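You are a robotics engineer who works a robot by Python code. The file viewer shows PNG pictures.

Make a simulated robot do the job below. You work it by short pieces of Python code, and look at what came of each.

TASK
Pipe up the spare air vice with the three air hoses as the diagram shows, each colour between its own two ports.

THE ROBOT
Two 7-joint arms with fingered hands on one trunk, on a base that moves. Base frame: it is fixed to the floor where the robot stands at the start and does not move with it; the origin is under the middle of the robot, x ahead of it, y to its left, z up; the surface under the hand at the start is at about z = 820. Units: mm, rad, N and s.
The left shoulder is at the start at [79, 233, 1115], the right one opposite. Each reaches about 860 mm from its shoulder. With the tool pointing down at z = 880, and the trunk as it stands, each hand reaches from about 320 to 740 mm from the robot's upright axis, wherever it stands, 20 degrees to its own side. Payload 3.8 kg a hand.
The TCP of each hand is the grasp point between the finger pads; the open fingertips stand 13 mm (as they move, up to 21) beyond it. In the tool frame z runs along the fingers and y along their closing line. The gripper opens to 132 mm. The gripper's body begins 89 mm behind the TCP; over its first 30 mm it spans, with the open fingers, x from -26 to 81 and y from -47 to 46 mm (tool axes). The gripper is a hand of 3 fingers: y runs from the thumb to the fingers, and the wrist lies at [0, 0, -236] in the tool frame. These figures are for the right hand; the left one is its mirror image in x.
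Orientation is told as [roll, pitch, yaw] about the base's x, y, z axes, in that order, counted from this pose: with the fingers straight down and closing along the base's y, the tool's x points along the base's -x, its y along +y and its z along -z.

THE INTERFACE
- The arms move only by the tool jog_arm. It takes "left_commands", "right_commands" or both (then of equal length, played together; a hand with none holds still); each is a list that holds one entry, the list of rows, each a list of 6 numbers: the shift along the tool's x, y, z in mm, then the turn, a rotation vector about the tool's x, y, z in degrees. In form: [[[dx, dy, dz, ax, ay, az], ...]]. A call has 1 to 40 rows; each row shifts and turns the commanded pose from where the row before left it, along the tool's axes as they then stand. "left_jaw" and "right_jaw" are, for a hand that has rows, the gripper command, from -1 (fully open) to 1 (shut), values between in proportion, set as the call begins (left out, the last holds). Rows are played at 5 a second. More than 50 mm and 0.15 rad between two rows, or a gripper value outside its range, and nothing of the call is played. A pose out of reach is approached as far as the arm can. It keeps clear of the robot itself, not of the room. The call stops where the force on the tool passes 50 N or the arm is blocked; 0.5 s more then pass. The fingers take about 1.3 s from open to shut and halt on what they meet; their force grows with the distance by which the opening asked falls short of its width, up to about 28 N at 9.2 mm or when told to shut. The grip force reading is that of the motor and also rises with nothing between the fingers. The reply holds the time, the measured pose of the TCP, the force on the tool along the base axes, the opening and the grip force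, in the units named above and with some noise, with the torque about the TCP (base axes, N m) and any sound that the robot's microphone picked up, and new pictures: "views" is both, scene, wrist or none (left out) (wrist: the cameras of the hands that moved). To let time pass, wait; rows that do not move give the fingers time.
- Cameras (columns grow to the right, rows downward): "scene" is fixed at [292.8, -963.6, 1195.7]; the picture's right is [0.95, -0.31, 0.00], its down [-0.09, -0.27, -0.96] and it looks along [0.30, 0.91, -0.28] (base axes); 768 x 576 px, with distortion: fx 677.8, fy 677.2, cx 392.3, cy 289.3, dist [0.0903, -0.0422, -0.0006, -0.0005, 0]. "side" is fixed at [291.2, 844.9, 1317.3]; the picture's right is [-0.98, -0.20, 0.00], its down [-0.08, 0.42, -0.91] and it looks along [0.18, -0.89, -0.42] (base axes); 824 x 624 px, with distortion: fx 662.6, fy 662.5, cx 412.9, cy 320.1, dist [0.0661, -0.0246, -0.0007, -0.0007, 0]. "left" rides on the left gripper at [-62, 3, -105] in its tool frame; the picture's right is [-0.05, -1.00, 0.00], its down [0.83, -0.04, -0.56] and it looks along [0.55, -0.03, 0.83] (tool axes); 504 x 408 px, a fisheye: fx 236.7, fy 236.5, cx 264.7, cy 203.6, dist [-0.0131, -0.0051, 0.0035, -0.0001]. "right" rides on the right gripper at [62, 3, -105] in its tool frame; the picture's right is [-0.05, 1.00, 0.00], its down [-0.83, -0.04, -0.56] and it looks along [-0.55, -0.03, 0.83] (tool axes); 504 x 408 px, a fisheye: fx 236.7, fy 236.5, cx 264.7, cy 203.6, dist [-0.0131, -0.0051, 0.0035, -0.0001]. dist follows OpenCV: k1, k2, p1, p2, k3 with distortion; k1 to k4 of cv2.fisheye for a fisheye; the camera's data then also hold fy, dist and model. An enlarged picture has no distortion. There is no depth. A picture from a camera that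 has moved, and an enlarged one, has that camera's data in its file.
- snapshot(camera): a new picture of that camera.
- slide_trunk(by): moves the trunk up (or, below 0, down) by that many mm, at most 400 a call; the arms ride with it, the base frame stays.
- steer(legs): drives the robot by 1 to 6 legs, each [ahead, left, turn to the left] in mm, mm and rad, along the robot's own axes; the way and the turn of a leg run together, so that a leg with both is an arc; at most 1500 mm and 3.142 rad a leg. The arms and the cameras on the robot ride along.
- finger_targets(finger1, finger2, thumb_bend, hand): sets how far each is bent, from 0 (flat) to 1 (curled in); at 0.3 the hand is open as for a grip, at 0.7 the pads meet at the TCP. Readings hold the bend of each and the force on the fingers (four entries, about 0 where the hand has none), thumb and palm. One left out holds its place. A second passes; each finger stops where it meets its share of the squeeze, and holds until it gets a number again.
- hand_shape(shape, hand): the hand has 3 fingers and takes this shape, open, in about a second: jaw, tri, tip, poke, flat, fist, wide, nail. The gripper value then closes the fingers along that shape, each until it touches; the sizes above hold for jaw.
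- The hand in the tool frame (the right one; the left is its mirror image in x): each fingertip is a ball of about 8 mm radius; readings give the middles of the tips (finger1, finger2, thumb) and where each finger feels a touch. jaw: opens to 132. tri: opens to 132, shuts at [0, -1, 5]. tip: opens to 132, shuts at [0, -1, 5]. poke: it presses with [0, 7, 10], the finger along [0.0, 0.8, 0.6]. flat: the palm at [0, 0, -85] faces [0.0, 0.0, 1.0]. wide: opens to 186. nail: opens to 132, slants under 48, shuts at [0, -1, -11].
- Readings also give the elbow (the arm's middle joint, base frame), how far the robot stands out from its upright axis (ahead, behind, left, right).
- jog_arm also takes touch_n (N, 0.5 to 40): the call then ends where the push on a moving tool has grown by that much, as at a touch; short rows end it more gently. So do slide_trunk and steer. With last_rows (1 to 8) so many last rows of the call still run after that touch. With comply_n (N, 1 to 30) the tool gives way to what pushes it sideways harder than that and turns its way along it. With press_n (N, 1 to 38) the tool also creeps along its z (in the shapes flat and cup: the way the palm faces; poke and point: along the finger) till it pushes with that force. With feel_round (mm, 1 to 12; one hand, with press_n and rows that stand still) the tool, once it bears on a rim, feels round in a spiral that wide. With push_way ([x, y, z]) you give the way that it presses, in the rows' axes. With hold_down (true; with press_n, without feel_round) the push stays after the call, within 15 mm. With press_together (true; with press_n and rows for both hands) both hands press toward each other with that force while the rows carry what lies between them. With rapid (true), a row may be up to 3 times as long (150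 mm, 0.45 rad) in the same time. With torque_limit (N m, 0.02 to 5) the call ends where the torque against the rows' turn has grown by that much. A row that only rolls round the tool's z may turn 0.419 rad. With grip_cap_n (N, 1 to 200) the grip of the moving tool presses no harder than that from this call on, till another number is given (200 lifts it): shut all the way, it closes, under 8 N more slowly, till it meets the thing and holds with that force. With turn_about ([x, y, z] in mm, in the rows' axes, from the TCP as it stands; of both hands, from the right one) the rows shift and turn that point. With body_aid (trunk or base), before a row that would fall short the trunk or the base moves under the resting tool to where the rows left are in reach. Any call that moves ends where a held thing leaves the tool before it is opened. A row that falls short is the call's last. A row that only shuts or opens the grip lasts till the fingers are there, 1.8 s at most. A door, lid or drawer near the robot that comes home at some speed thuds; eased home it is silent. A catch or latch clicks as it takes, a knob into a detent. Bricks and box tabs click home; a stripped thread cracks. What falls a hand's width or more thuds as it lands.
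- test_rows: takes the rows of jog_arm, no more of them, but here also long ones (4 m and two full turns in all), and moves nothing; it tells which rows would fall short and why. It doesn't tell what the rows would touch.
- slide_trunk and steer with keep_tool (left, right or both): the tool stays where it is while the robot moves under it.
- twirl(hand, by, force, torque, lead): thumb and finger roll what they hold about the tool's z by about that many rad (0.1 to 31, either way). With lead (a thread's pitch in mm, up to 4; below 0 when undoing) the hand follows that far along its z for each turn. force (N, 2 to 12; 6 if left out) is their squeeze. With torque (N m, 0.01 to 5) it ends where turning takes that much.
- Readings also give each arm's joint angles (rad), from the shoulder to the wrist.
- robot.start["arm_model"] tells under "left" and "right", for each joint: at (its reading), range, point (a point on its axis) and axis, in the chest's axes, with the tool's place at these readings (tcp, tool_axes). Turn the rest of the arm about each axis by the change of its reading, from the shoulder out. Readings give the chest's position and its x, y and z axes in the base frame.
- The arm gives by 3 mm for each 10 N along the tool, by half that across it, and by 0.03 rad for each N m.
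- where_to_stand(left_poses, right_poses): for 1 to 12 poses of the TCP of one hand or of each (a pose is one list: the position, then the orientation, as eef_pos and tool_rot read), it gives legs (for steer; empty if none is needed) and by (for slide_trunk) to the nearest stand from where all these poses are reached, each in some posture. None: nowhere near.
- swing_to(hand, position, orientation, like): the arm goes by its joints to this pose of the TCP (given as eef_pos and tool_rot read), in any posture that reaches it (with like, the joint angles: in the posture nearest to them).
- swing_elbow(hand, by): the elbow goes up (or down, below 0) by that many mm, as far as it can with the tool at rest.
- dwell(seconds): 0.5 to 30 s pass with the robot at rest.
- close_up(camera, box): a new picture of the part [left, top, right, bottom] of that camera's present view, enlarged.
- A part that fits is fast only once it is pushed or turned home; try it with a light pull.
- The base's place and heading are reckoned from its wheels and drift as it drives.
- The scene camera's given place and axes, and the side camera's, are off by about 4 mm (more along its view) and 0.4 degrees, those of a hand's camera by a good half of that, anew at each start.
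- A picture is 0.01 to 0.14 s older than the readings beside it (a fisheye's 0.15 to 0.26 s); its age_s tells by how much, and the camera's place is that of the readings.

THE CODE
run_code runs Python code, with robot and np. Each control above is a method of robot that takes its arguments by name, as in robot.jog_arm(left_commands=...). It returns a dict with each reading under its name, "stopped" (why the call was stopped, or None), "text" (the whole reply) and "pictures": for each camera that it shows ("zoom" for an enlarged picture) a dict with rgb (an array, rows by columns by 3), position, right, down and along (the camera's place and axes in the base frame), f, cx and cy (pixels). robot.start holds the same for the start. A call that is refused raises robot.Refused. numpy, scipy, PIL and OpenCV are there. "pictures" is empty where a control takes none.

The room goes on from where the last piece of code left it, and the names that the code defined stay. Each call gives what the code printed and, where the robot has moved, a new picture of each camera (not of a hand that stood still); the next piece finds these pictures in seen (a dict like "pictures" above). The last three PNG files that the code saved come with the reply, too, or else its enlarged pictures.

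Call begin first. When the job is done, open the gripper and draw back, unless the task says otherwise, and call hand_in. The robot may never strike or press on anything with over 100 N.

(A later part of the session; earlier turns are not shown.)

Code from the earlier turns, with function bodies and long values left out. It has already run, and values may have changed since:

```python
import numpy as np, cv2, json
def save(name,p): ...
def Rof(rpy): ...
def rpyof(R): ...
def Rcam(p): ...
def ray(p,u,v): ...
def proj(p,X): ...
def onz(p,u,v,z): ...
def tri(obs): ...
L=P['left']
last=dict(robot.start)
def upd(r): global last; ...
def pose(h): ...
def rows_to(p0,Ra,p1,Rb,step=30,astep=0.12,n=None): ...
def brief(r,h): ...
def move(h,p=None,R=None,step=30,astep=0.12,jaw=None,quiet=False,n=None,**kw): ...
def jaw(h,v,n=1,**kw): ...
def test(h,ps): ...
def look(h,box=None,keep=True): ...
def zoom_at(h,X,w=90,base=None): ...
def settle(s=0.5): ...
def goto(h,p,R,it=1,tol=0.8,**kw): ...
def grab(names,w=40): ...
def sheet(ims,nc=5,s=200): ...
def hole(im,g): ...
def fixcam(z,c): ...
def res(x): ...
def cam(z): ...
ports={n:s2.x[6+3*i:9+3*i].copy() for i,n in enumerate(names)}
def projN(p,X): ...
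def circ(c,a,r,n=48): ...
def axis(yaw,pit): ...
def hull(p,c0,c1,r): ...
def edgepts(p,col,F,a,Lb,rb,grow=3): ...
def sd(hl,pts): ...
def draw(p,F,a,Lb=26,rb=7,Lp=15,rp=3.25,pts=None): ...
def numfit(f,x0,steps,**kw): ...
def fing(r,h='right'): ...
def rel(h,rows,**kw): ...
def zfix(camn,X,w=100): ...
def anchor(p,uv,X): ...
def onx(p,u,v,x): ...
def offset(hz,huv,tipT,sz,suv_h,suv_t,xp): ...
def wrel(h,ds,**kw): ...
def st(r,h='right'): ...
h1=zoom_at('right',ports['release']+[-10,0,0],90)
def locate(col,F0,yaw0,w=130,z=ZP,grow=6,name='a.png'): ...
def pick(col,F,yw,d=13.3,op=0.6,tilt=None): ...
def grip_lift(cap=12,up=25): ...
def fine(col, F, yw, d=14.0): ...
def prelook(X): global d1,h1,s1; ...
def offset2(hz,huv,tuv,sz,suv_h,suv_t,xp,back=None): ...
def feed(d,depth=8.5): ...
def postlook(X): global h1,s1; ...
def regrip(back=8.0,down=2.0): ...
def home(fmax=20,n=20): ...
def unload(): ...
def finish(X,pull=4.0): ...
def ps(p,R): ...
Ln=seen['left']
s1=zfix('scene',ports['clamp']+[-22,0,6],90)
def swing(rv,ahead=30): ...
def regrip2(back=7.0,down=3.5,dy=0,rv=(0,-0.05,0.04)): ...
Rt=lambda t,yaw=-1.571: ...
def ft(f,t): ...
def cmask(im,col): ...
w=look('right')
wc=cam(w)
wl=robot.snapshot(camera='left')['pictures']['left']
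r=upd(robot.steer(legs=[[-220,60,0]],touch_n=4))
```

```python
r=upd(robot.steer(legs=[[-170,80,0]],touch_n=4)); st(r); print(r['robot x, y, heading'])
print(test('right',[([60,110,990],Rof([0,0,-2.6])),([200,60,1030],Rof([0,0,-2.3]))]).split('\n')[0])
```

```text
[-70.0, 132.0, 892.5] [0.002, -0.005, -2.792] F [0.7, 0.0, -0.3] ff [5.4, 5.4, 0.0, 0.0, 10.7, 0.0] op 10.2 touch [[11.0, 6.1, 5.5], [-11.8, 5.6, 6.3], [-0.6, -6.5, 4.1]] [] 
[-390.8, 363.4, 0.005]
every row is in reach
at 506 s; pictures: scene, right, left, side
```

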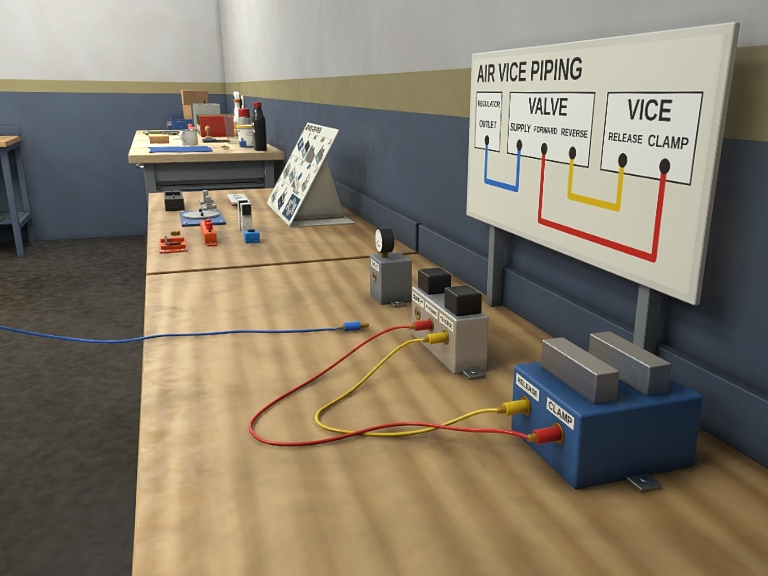

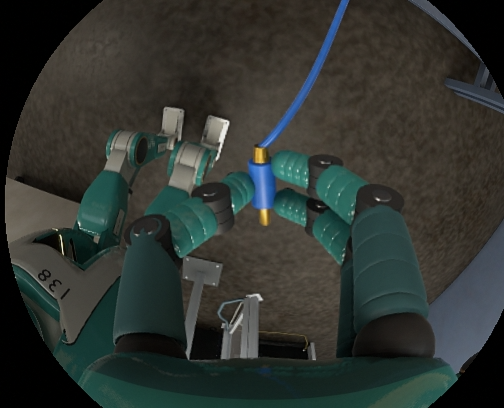

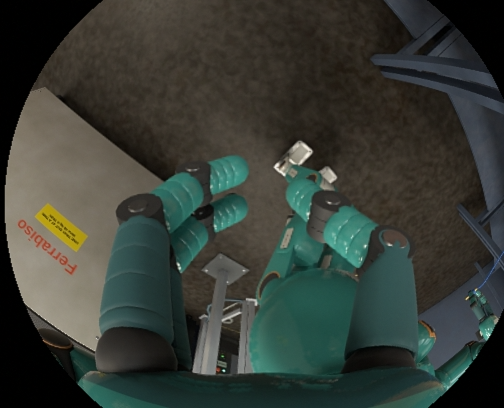

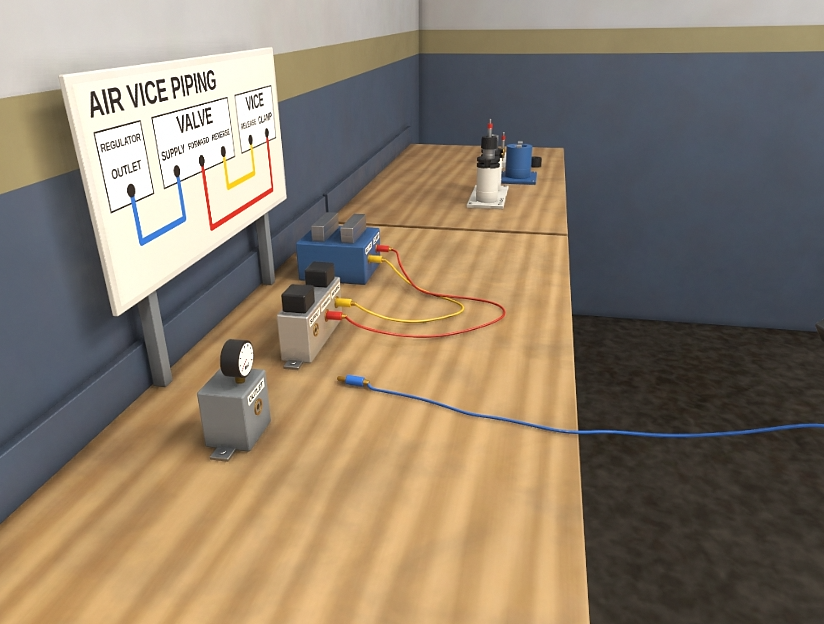

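```python
print(test('right',[([50,90,1000],Rof([0,0,-2.6])),([190,-20,1030],Rof([0,0,-2.0]))]).split('\n')[0])
goto('right',[50,90,1000],Rof([0,0,-2.6]),it=0,step=14)
r=goto('right',[190,-20,1030],Rof([0,0,-2.0]),it=0,step=14); st(r)
r=upd(robot.steer(legs=[[180,-150,0]],keep_tool='right')); st(r); print(r['robot x, y, heading'])
```

```text
every row is in reach
right t 509.6 pos [50.9, 88.9, 1001.2] rot [0.002, 0.0, -2.598] F [-0.2, -0.1, -0.2] open 10.2 gf 13.1 stop None
right t 513.1 pos [188.2, -20.6, 1029.1] rot [0.001, 0.001, -2.001] F [0.4, 0.2, -0.4] open 10.2 gf 13.2 stop None
[188.2, -20.6, 1029.1] [0.001, 0.001, -2.001] F [0.06, -0.26, -0.17] ff [5.2, 5.3, 0.0, 0.0, 10.3, 0.0] op 10.2 touch [[11.2, 6.6, 5.6], [-11.9, 5.4, 5.8], [0.1, -6.9, 6.3]] [] 
[193.6, -20.8, 1028.7] [-0.001, 0.002, -1.996] F [0.0, 0.8, -0.8] ff [5.2, 5.3, 0.0, 0.1, 10.2, 0.0] op 10.4 touch [[10.9, 5.8, 6.1], [-11.8, 6.3, 5.9], [-0.4, -6.5, 6.3]] [] 
[-205.1, 217.6, 0.011]
at 518 s; pictures: scene, right, left, side
```

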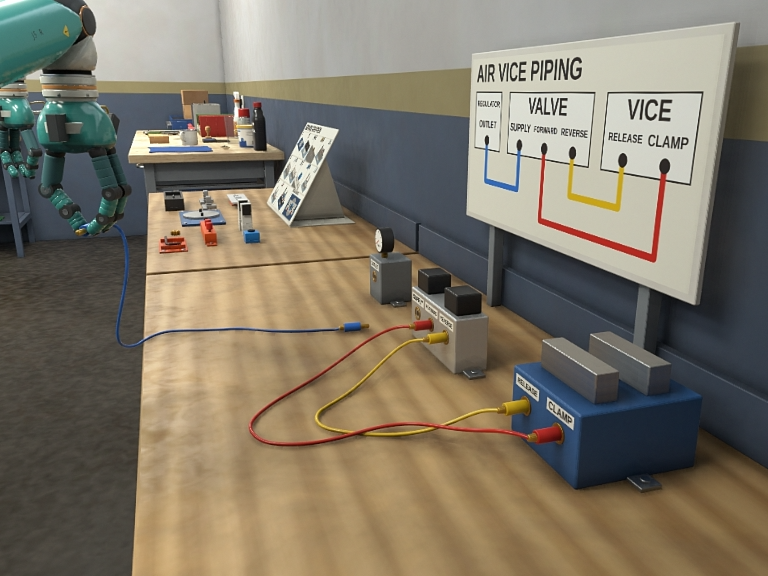

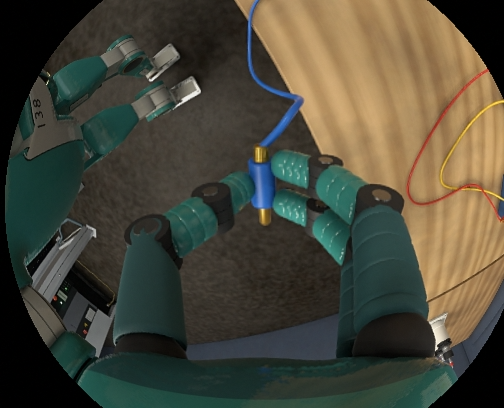

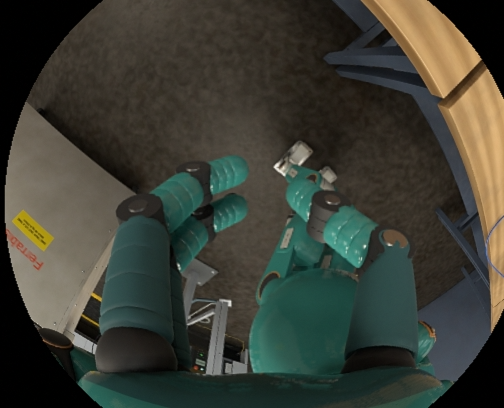

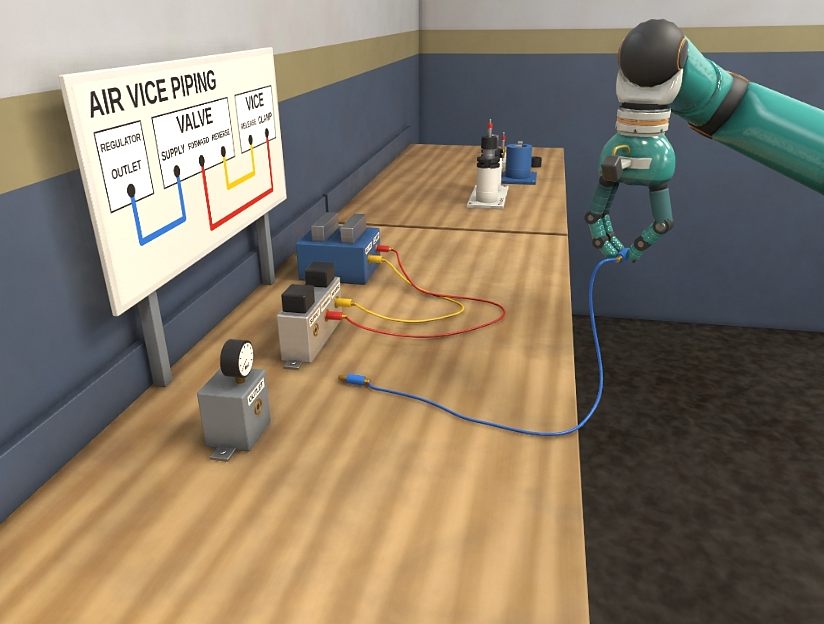

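```python
goto('right',[370,-50,990],Rof([0,0,-1.0]),it=0,step=14,astep=0.09)
r=upd(robot.steer(legs=[[185,-20,-0.01]],keep_tool='right')); st(r); print(r['robot x, y, heading'])
goto('right',[480,-45,920],Rof([0,0,-0.3]),it=0,step=12,astep=0.09)
r=goto('right',[575,-31,875],Rof([0,0,0]),it=0,step=10,astep=0.08); st(r)
prelook(ports['supply']+[-10,0,0])
```

```text
right t 522.1 pos [369.8, -50.0, 987.7] rot [0.005, -0.002, -1.003] F [-0.2, 0.0, 0.1] open 8.9 gf 12.7 stop None
[375.7, -48.7, 988.0] [0.0, 0.001, -0.998] F [0.0, 1.2, 0.1] ff [5.5, 5.4, 0.0, 0.1, 10.5, 0.0] op 9.7 touch [[10.1, 6.2, 5.6], [-12.1, 6.4, 6.4], [-0.4, -6.4, 6.2]] [] 
[-16.7, 198.6, -0.0]
right t 529.8 pos [481.5, -45.4, 920.8] rot [-0.002, -0.002, -0.303] F [0.3, 0.0, -0.4] open 9.7 gf 12.7 stop None
right t 532.9 pos [573.6, -29.8, 871.6] rot [0.001, 0.003, -0.005] F [-0.5, -0.7, 0.5] open 9.6 gf 13.0 stop None
[573.6, -29.8, 871.6] [0.001, 0.003, -0.005] F [-0.03, -0.1, 0.02] ff [4.9, 5.2, 0.0, 0.0, 9.6, 0.0] op 9.6 touch [[10.9, 6.6, 5.9], [-11.7, 5.5, 5.9], [-0.1, -6.4, 5.6]] []
at 533 s; pictures: scene, right, left, side, a.png, b.png, c.png
```

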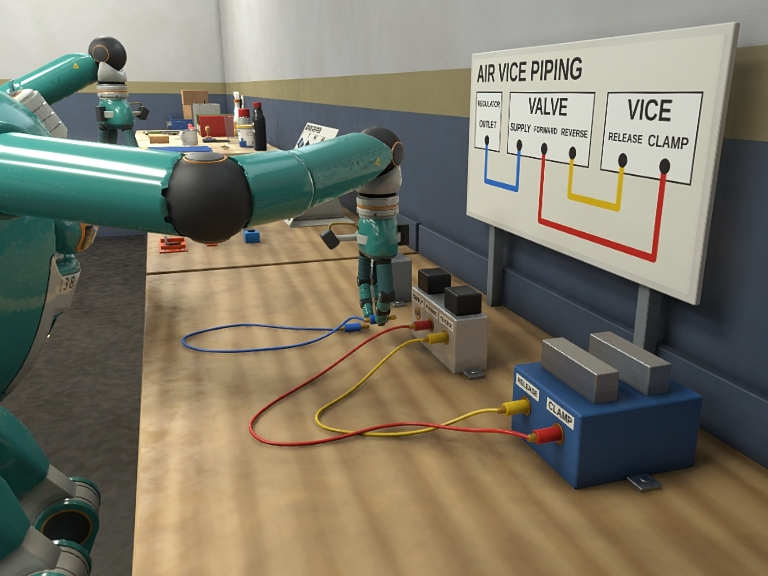

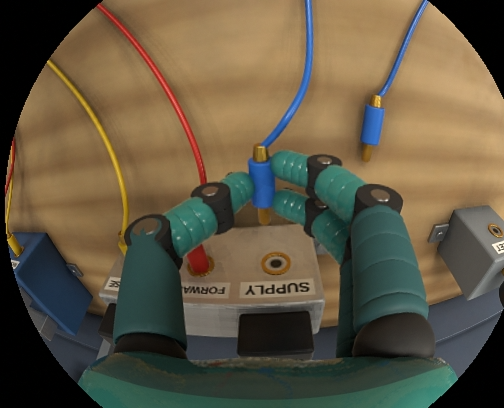

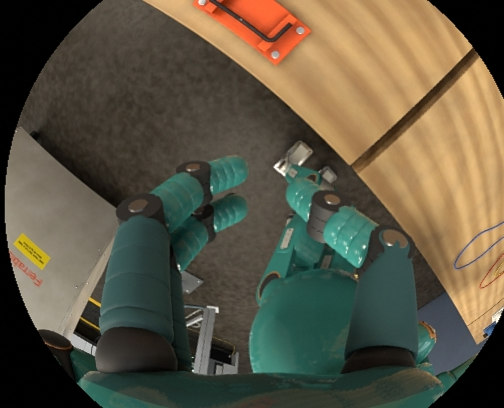

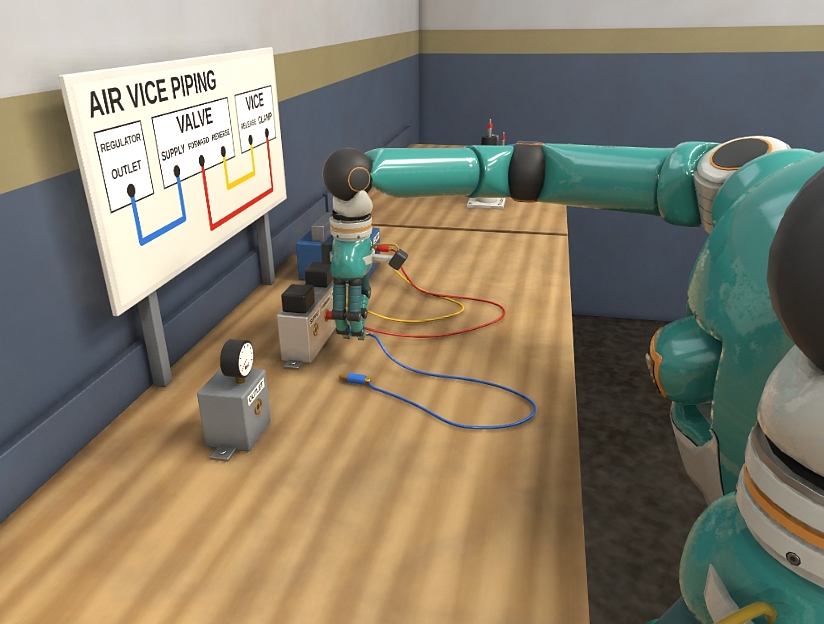

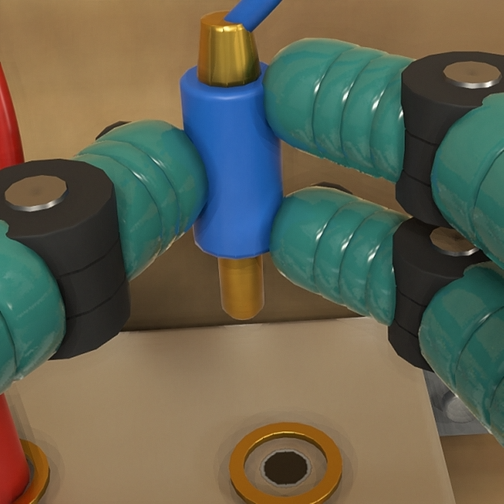

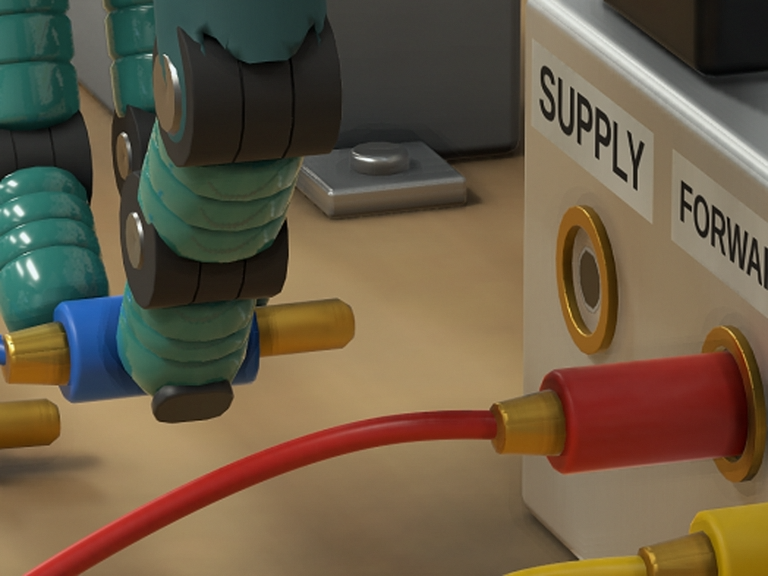

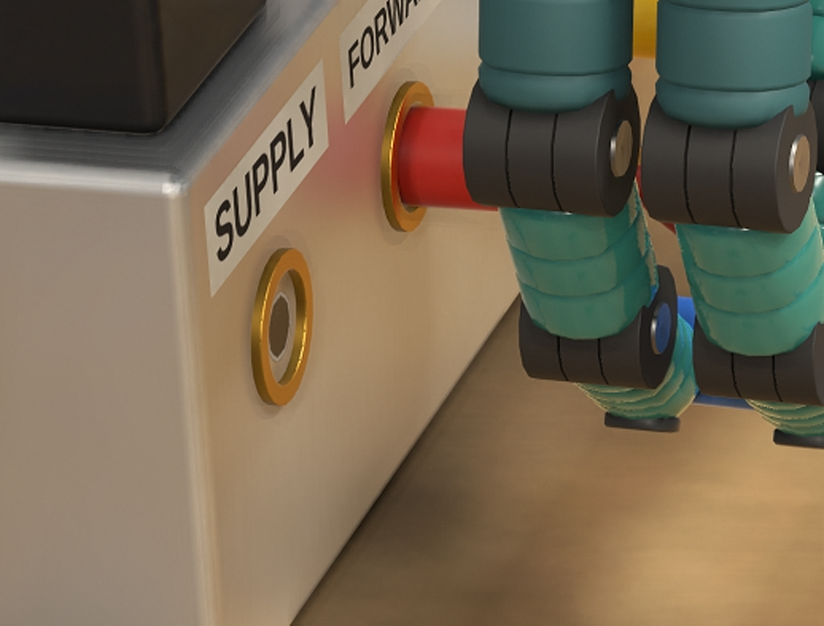

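```python
hc=cam(h1); Hs=onz(hc,286,467.5,861.5); print(Hs)
e1=onz(hc,90,331,815.5); e2=onz(hc,385,318,815.5); print('face edge',e1,e2,'normal yaw',np.arctan2(-(e2-e1)[0],(e2-e1)[1]))
d=offset2(h1,(286,467.5),(242,307),s1,(588,279),(346,322),Hs[0],((226,22),(8,358)))
r=wrel('right',[[(d[0]-6)/4,d[1]/4,d[2]/4]]*4+[[0,0,0]]*3); st(r)
postlook(ports['supply'])
```

```text
[637.49 -25.49 861.5 ]
face edge [639.56 -69.6  815.5 ] [639.65  -0.82 815.5 ] normal yaw -0.0013458350030123485
hole [637.49 -25.49 861.5 ] hole-tip [37.95  5.99  0.42] [0.1, 0.1] tip in tool [-25.99  -1.56  10.44]
len 48.3074548889085 axis% [99.99 -1.57  0.61] [0.5, 0.5]
[604.2, -24.9, 875.7] [0.001, 0.003, -0.005] F [0.26, -0.08, -0.07] ff [4.9, 5.3, 0.0, 0.0, 9.6, 0.0] op 9.6 touch [[10.8, 6.0, 5.7], [-11.9, 6.0, 6.3], [-0.1, -7.8, 6.2]] []
at 534 s; pictures: scene, right, side, a.png, b.png
```

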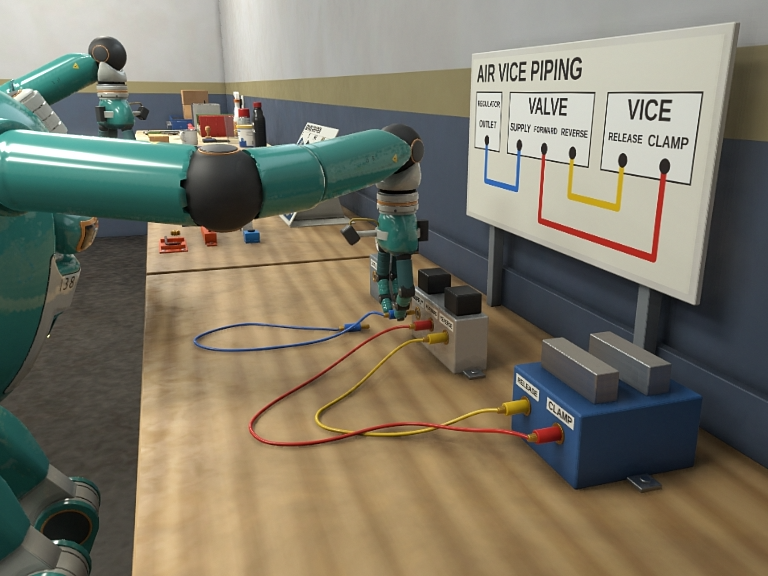

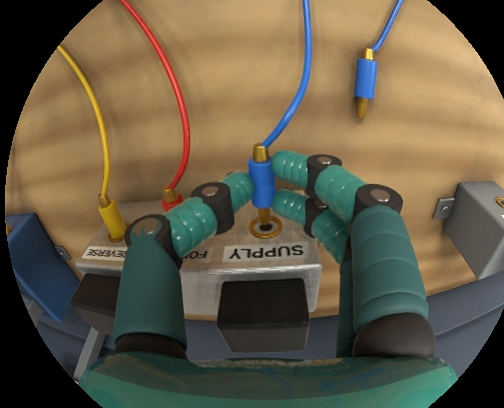

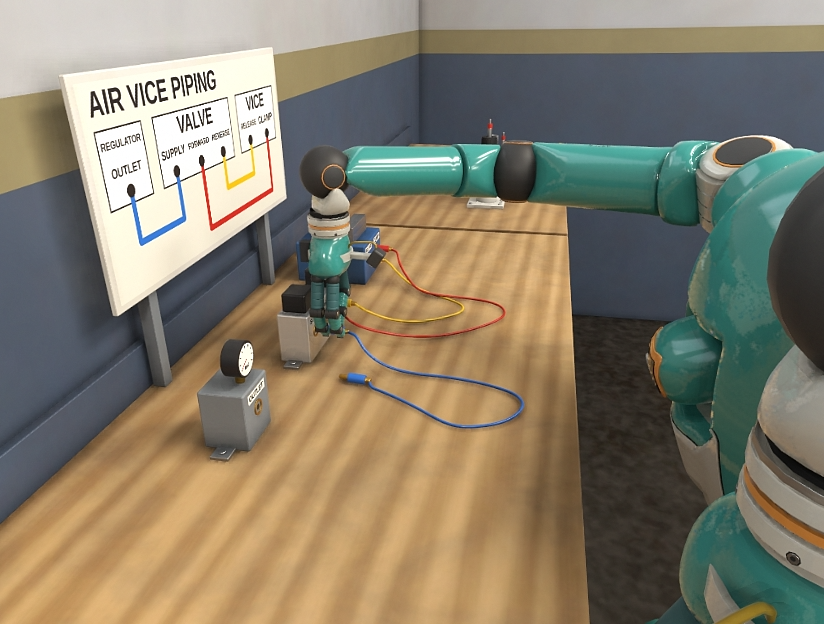

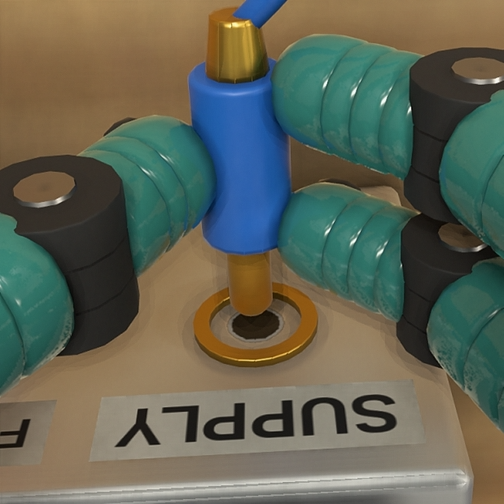

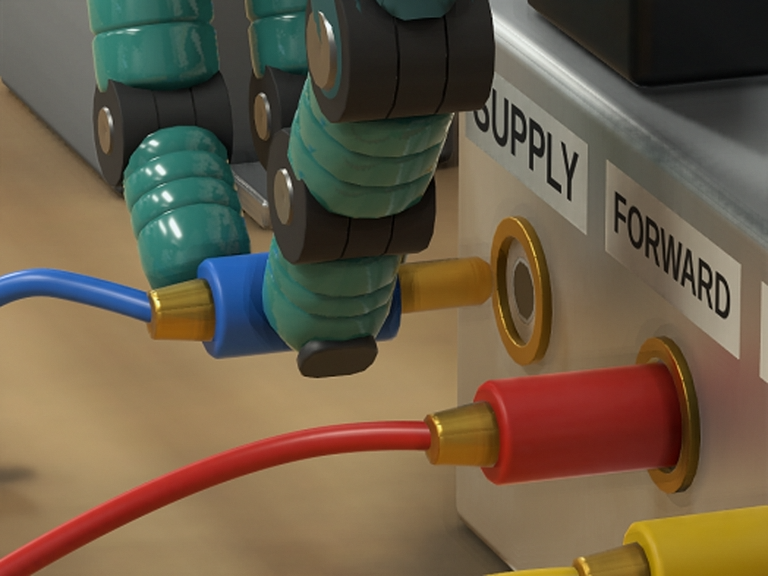

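```python
xs=onz(cam(h1),256,324.5,862.5)[0]; print(xs)
d=offset2(h1,(256,324.5),(251,303),s1,(523,289),(483,280),637.5)
swing([0,0,0.015],ahead=27)
r=wrel('right',[[0,d[1],d[2]]]+[[0,0,0]]*3); st(r)
postlook(ports['supply'])
```

```text
637.0048152976971
hole [637.5  -26.04 861.88] hole-tip [ 6.24  0.49 -2.11] [0.0, 0.0] tip in tool [-27.1   -1.51  11.63]
[604.0, -24.3, 875.7] [0.002, 0.003, 0.015] F [-0.05, 0.39, -0.13] ff [4.8, 5.4, 0.0, 0.0, 9.5, 0.1] op 9.6 touch [[11.5, 5.8, 6.8], [-12.6, 5.8, 5.5], [-0.5, -7.5, 5.9]] [] 
[604.8, -24.1, 872.8] [0.002, 0.003, 0.014] F [-0.3, -0.12, -0.41] ff [4.8, 5.3, 0.0, 0.1, 9.6, 0.0] op 9.6 touch [[11.8, 6.1, 6.0], [-11.6, 5.7, 5.8], [0.1, -7.1, 6.5]] []
at 536 s; pictures: scene, side, a.png, b.png
```

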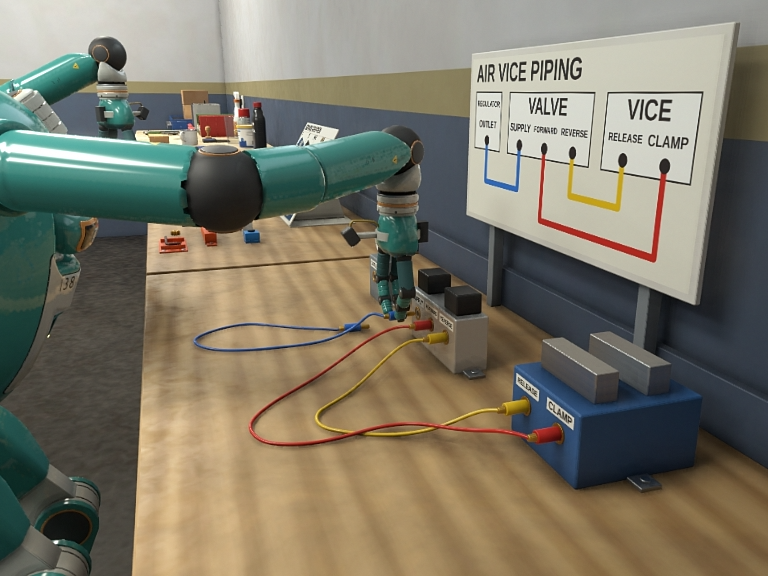

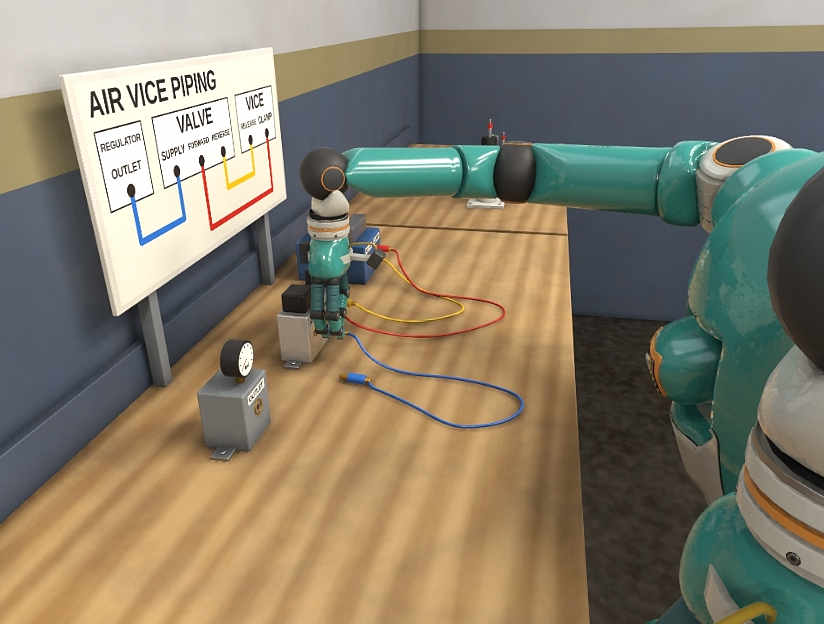

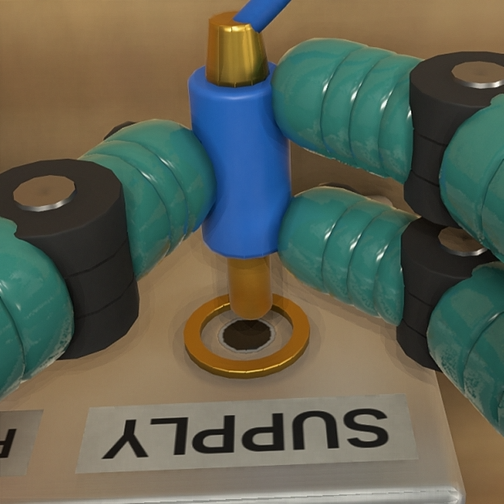

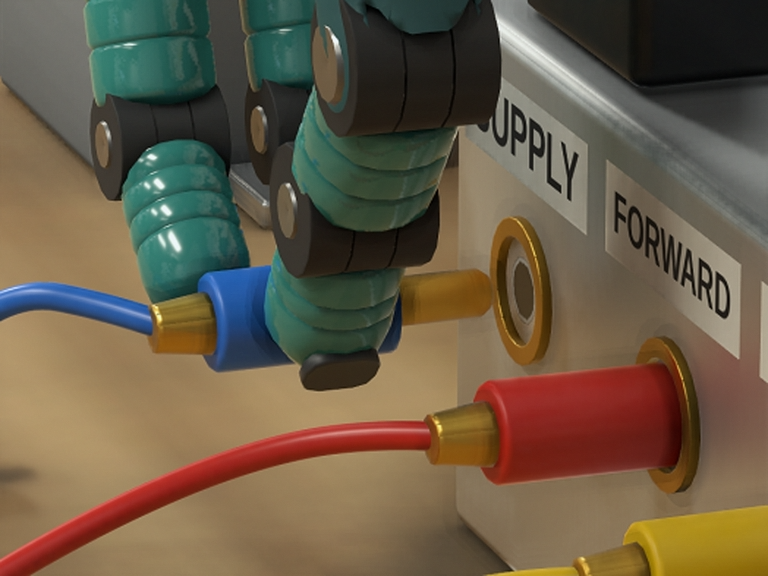

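```python
d=offset2(h1,(247,334),(251,307),s1,(523,289),(483,292),637.5)
r=feed(d); postlook(ports['supply'])
```

```text
hole [637.5  -26.1  861.18] hole-tip [ 5.65 -0.9   0.13] [0.0, 0.0] tip in tool [-27.06  -1.5   11.66]
[614.7, -24.7, 873.5] [0.002, 0.003, 0.015] F [-3.09, 0.77, 0.12] ff [5.0, 5.6, 0.1, 0.1, 9.5, 0.1] op 9.5 touch [[11.1, 6.7, 5.3], [-12.5, 6.3, 5.4], [-0.4, -7.3, 5.8]] [] 
[614.2, -24.4, 873.2] [0.002, 0.004, 0.015] F [-4.0, 0.72, 0.29] ff [4.9, 5.9, 0.0, 0.0, 9.3, 0.1] op 9.5 touch [[11.1, 6.2, 5.4], [-12.0, 6.4, 6.0], [0.0, -7.1, 6.5]] [] 
[614.5, -24.5, 873.3] [0.002, 0.004, 0.015] F [-4.67, 0.82, 0.1] ff [4.9, 5.8, 0.0, 0.0, 9.4, 0.0] op 9.5 touch [[11.0, 5.9, 5.7], [-12.1, 5.9, 6.1], [0.0, -5.9, 6.2]] [] 
[617.0, -24.5, 873.9] [0.002, 0.004, 0.015] F [-4.5, -0.15, -0.11] ff [4.9, 6.1, 0.0, 0.0, 9.3, 0.0] op 9.5 touch [[10.5, 5.5, 6.5], [-11.6, 5.8, 5.5], [-0.2, -7.2, 6.1]] [] 
[617.4, -24.7, 874.0] [0.002, 0.004, 0.017] F [-4.82, 1.04, -0.4] ff [5.0, 6.9, 0.0, 0.0, 9.3, 0.0] op 9.5 touch [[11.3, 5.1, 6.2], [-12.4, 6.2, 5.8], [0.0, -7.2, 5.8]] [] 
[618.5, -26.3, 873.9] [0.002, 0.004, 0.022] F [-6.5, 1.35, 1.04] ff [4.9, 9.2, 0.0, 0.0, 9.5, 0.0] op 9.5 touch [[10.9, 6.0, 6.2], [-11.7, 6.5, 6.2], [-0.3, -6.6, 5.7]] [] 
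[618.9, -26.0, 873.7] [0.002, 0.004, 0.022] F [-9.21, 0.33, 1.66] ff [4.9, 10.9, 0.1, 0.0, 9.9, 0.1] op 9.5 touch [[11.1, 6.4, 5.7], [-12.4, 7.1, 5.8], [-0.4, -7.1, 5.9]] []
at 545 s; pictures: scene, right, side, a.png, b.png
```

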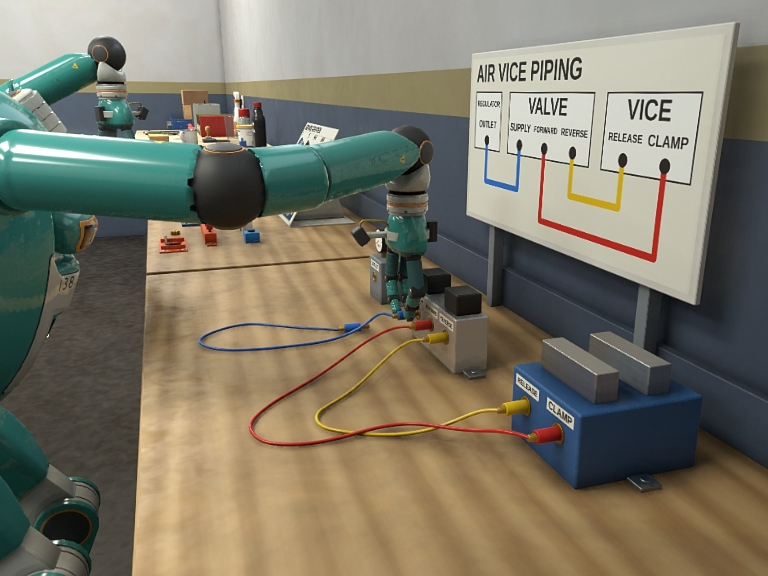

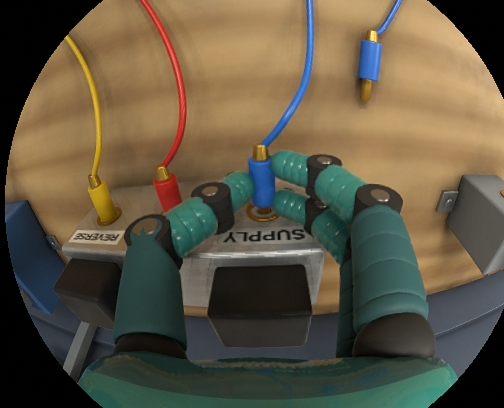

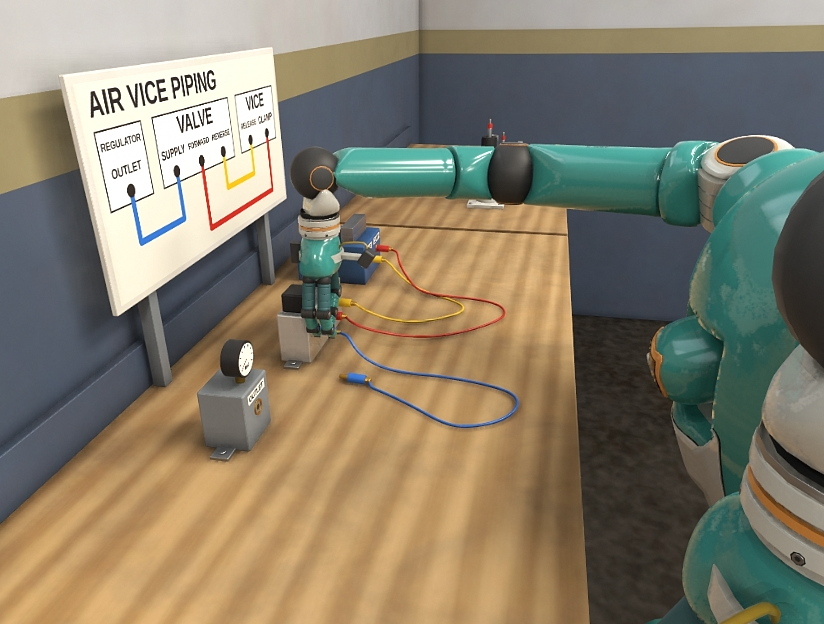

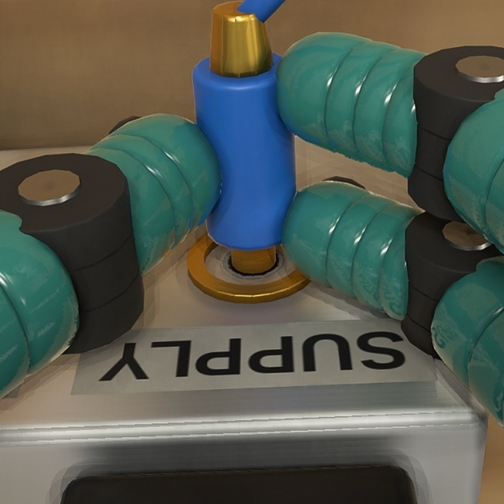

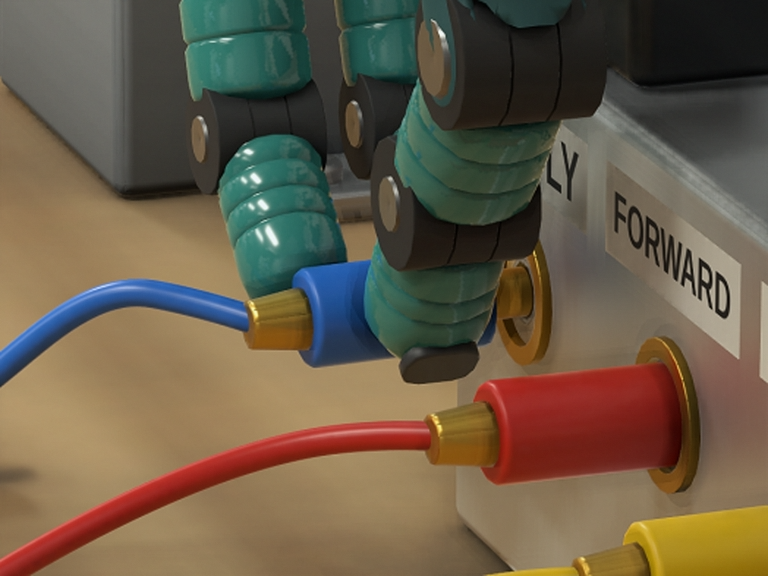

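```python
regrip2(back=7.0,down=3.5,dy=0,rv=(0,-0.05,0.03))
postlook(ports['supply'])
```

```text
[618.5, -26.2, 873.6] [0.001, -0.001, 0.017] F [-2.13, -0.13, 1.17] ff [5.3, 9.2, 0.0, 0.0, 10.8, 0.0] op 10.3 touch [[10.3, 5.9, 6.9], [-12.3, 6.8, 6.1], [0.6, -7.4, 6.2]] [] 
[618.6, -24.0, 872.0] [0.003, 0.001, 0.016] F [-1.92, -0.33, 0.41] ff [0.0, 1.3, 0.1, 0.0, 0.0, 0.1] op 19.8 touch [None, [-18.7, 20.2, 1.7], None] [] 
[612.0, -22.8, 868.4] [-0.002, -0.046, 0.043] F [-0.02, 0.22, -0.12] ff [0.0, 0.1, 0.1, 0.0, 0.1, 0.0] op 20.8 touch None [] 
[611.7, -22.6, 868.6] [-0.002, -0.046, 0.043] F [-0.52, 0.09, -0.19] ff [2.8, 4.7, 0.0, 0.1, 8.6, 0.0] op 9.0 touch [[8.3, 3.7, 5.3], [-12.1, 4.6, 5.2], [0.2, -8.5, 3.6]] [] 
[[12.3, 8.6, 4.8], [-12.5, 11.0, 5.8], [-0.2, -14.9, 4.1]]
at 551 s; pictures: scene, right, side, c.png, a.png, b.png
```

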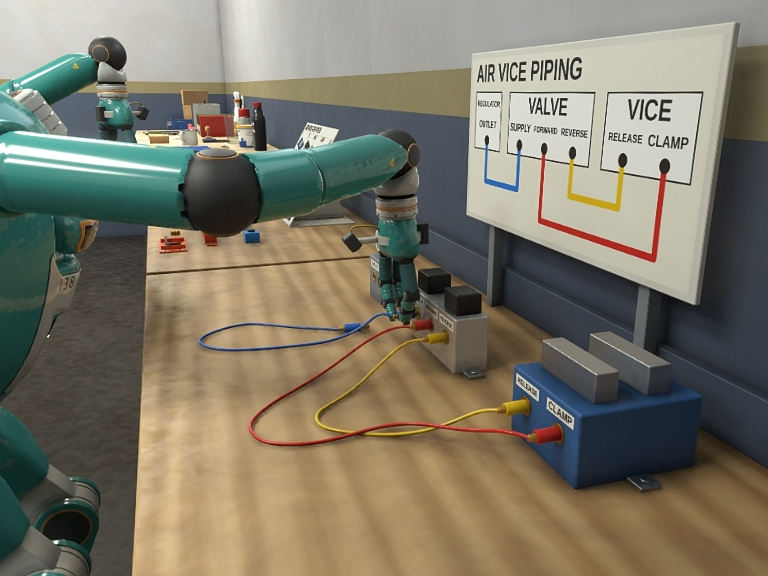

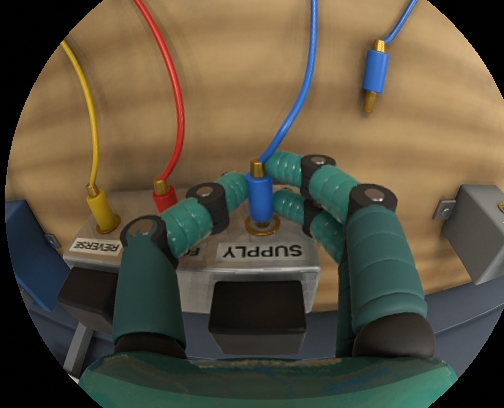

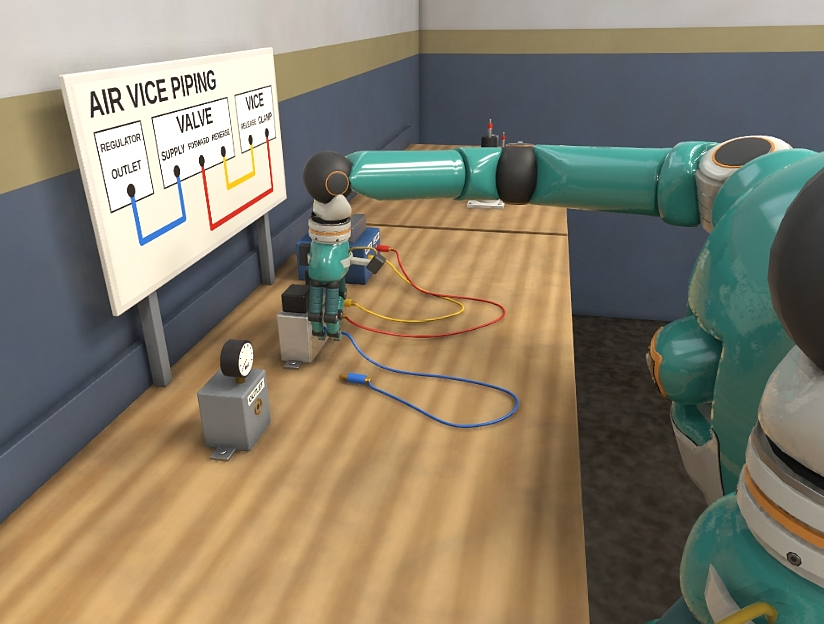

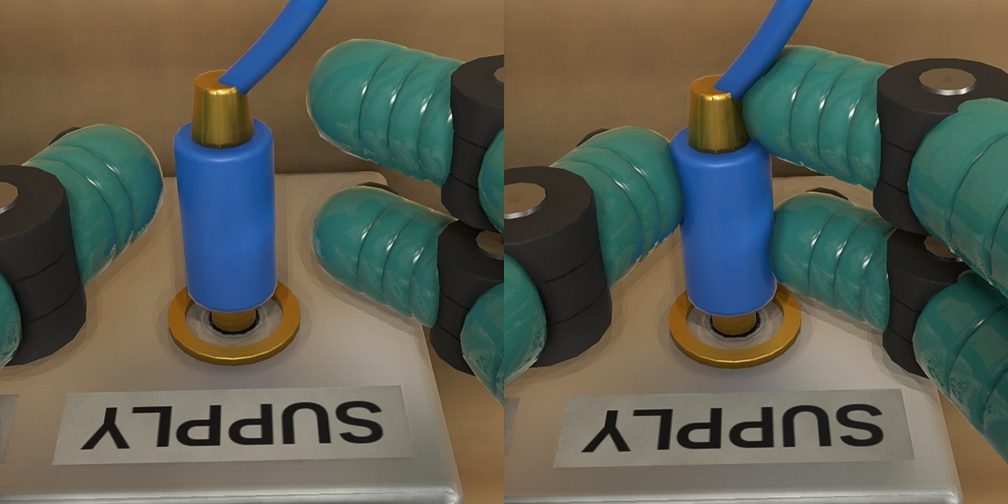

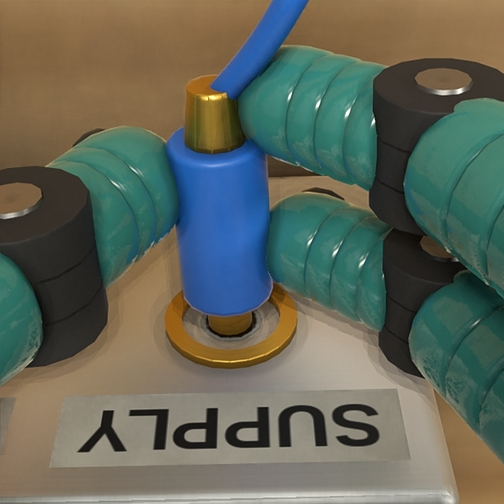

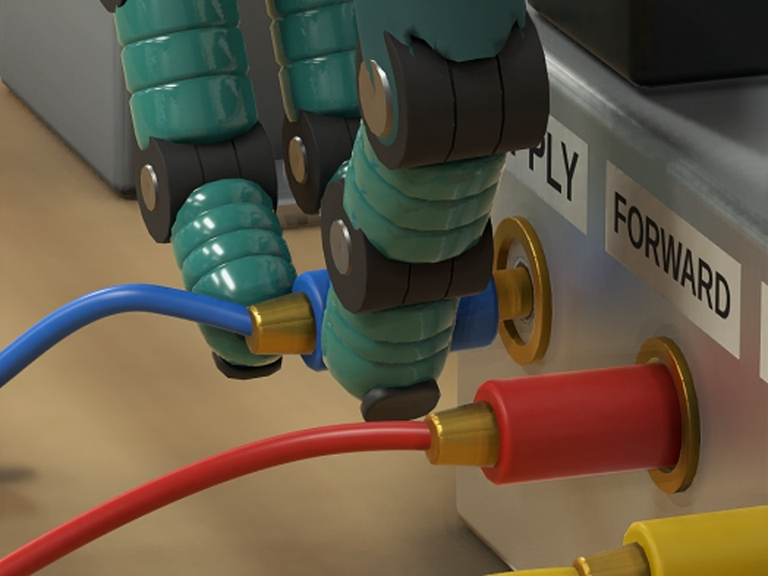

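```python
swing([0,0.02,-0.025])
ok=home(fmax=21); print(ok)
if ok and last['right_mean force'][0]>-15: home(fmax=15.5,n=3)
postlook(ports['supply'])
```

```text
[612.4, -24.2, 869.5] [0.004, -0.034, 0.023] F [-2.35, 0.01, -0.03] ff [4.1, 6.6, 0.0, 0.1, 11.8, 0.0] op 9.1 touch [[8.0, 4.0, 5.8], [-12.4, 4.6, 5.0], [0.2, -9.6, 3.7]] [] 
[612.4, -24.3, 869.5] [0.002, -0.028, 0.026] F [-3.04, 0.26, 0.02] ff [4.2, 6.7, 0.2, 0.0, 11.9, 0.0] op 9.1 touch [[7.7, 3.5, 5.4], [-12.3, 4.8, 5.0], [-0.4, -9.6, 5.2]] [] 
[612.7, -24.4, 869.6] [0.004, -0.028, 0.026] F [-4.56, 0.66, 0.0] ff [4.8, 6.8, 0.1, 0.0, 11.8, 0.0] op 9.1 touch [[8.7, 4.4, 4.6], [-12.0, 5.4, 5.4], [0.8, -8.0, 4.2]] [] 
[613.1, -23.3, 870.0] [0.003, -0.026, 0.027] F [-6.57, 0.92, -0.74] ff [5.5, 6.5, 0.1, 0.1, 11.9, 0.0] op 9.1 touch [[7.5, 4.6, 4.6], [-11.4, 4.9, 6.0], [0.3, -9.1, 4.1]] [] 
[613.1, -23.3, 869.9] [0.003, -0.026, 0.027] F [-6.88, 0.58, -0.84] ff [5.6, 6.6, 0.0, 0.1, 11.9, 0.0] op 9.1 touch [[7.6, 4.0, 5.4], [-11.9, 4.3, 5.7], [-0.4, -8.7, 3.4]] [] 
[613.8, -22.9, 869.6] [0.005, -0.024, 0.028] F [-9.41, 1.16, -0.58] ff [6.4, 6.8, 0.0, 0.0, 11.6, 0.0] op 9.1 touch [[7.4, 4.1, 5.2], [-11.2, 5.4, 5.0], [-1.0, -9.3, 3.5]] [] 
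[615.8, -23.7, 869.1] [0.002, -0.024, 0.027] F [-10.8, 0.23, -0.05] ff [6.6, 6.3, 0.0, 0.0, 12.5, 0.0] op 9.1 touch [[8.1, 3.8, 5.4], [-11.2, 4.4, 4.7], [0.0, -9.0, 3.8]] [] 
[616.3, -23.9, 868.8] [0.002, -0.023, 0.028] F [-12.25, 0.37, 0.3] ff [7.2, 6.7, 0.0, 0.0, 12.3, 0.1] op 9.1 touch [[7.8, 3.9, 4.8], [-10.7, 4.4, 5.1], [-0.3, -9.1, 3.7]] [] 
[615.7, -23.2, 867.9] [0.002, -0.023, 0.028] F [-14.46, 0.56, 0.47] ff [8.1, 6.9, 0.0, 0.2, 12.2, 0.0] op 9.1 touch [[8.2, 5.0, 5.8], [-11.3, 5.0, 4.9], [0.2, -8.9, 4.5]] [] 
[616.0, -23.3, 868.3] [0.004, -0.023, 0.028] F [-14.52, 1.1, 0.0] ff [8.6, 7.1, 0.1, 0.0, 12.2, 0.1] op 9.1 touch [[7.8, 5.1, 5.0], [-11.5, 5.1, 5.2], [-0.6, -8.8, 3.0]] [] 
[618.1, -23.3, 868.8] [0.001, -0.021, 0.024] F [-12.62, 1.17, 0.09] ff [7.3, 10.0, 0.1, 0.0, 11.8, 0.0] op 9.1 touch [[7.8, 4.3, 4.4], [-12.5, 5.0, 4.9], [0.0, -8.9, 4.6]] ['heard: snap'] 
[618.4, -23.2, 868.6] [0.002, -0.02, 0.027] F [-14.98, 1.11, 1.27] ff [7.4, 11.5, 0.0, 0.0, 12.0, 0.0] op 9.1 touch [[7.6, 4.2, 4.9], [-12.2, 5.8, 5.0], [0.4, -8.6, 4.0]] [] 
True
[618.6, -23.1, 868.5] [0.002, -0.02, 0.027] F [-16.22, -0.27, 1.38] ff [7.4, 12.2, 0.0, 0.1, 12.5, 0.1] op 9.1 touch [[8.1, 4.5, 5.7], [-12.8, 5.8, 5.3], [-0.6, -8.9, 3.7]] []
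at 563 s; pictures: scene, right, side, a.png, b.png
```

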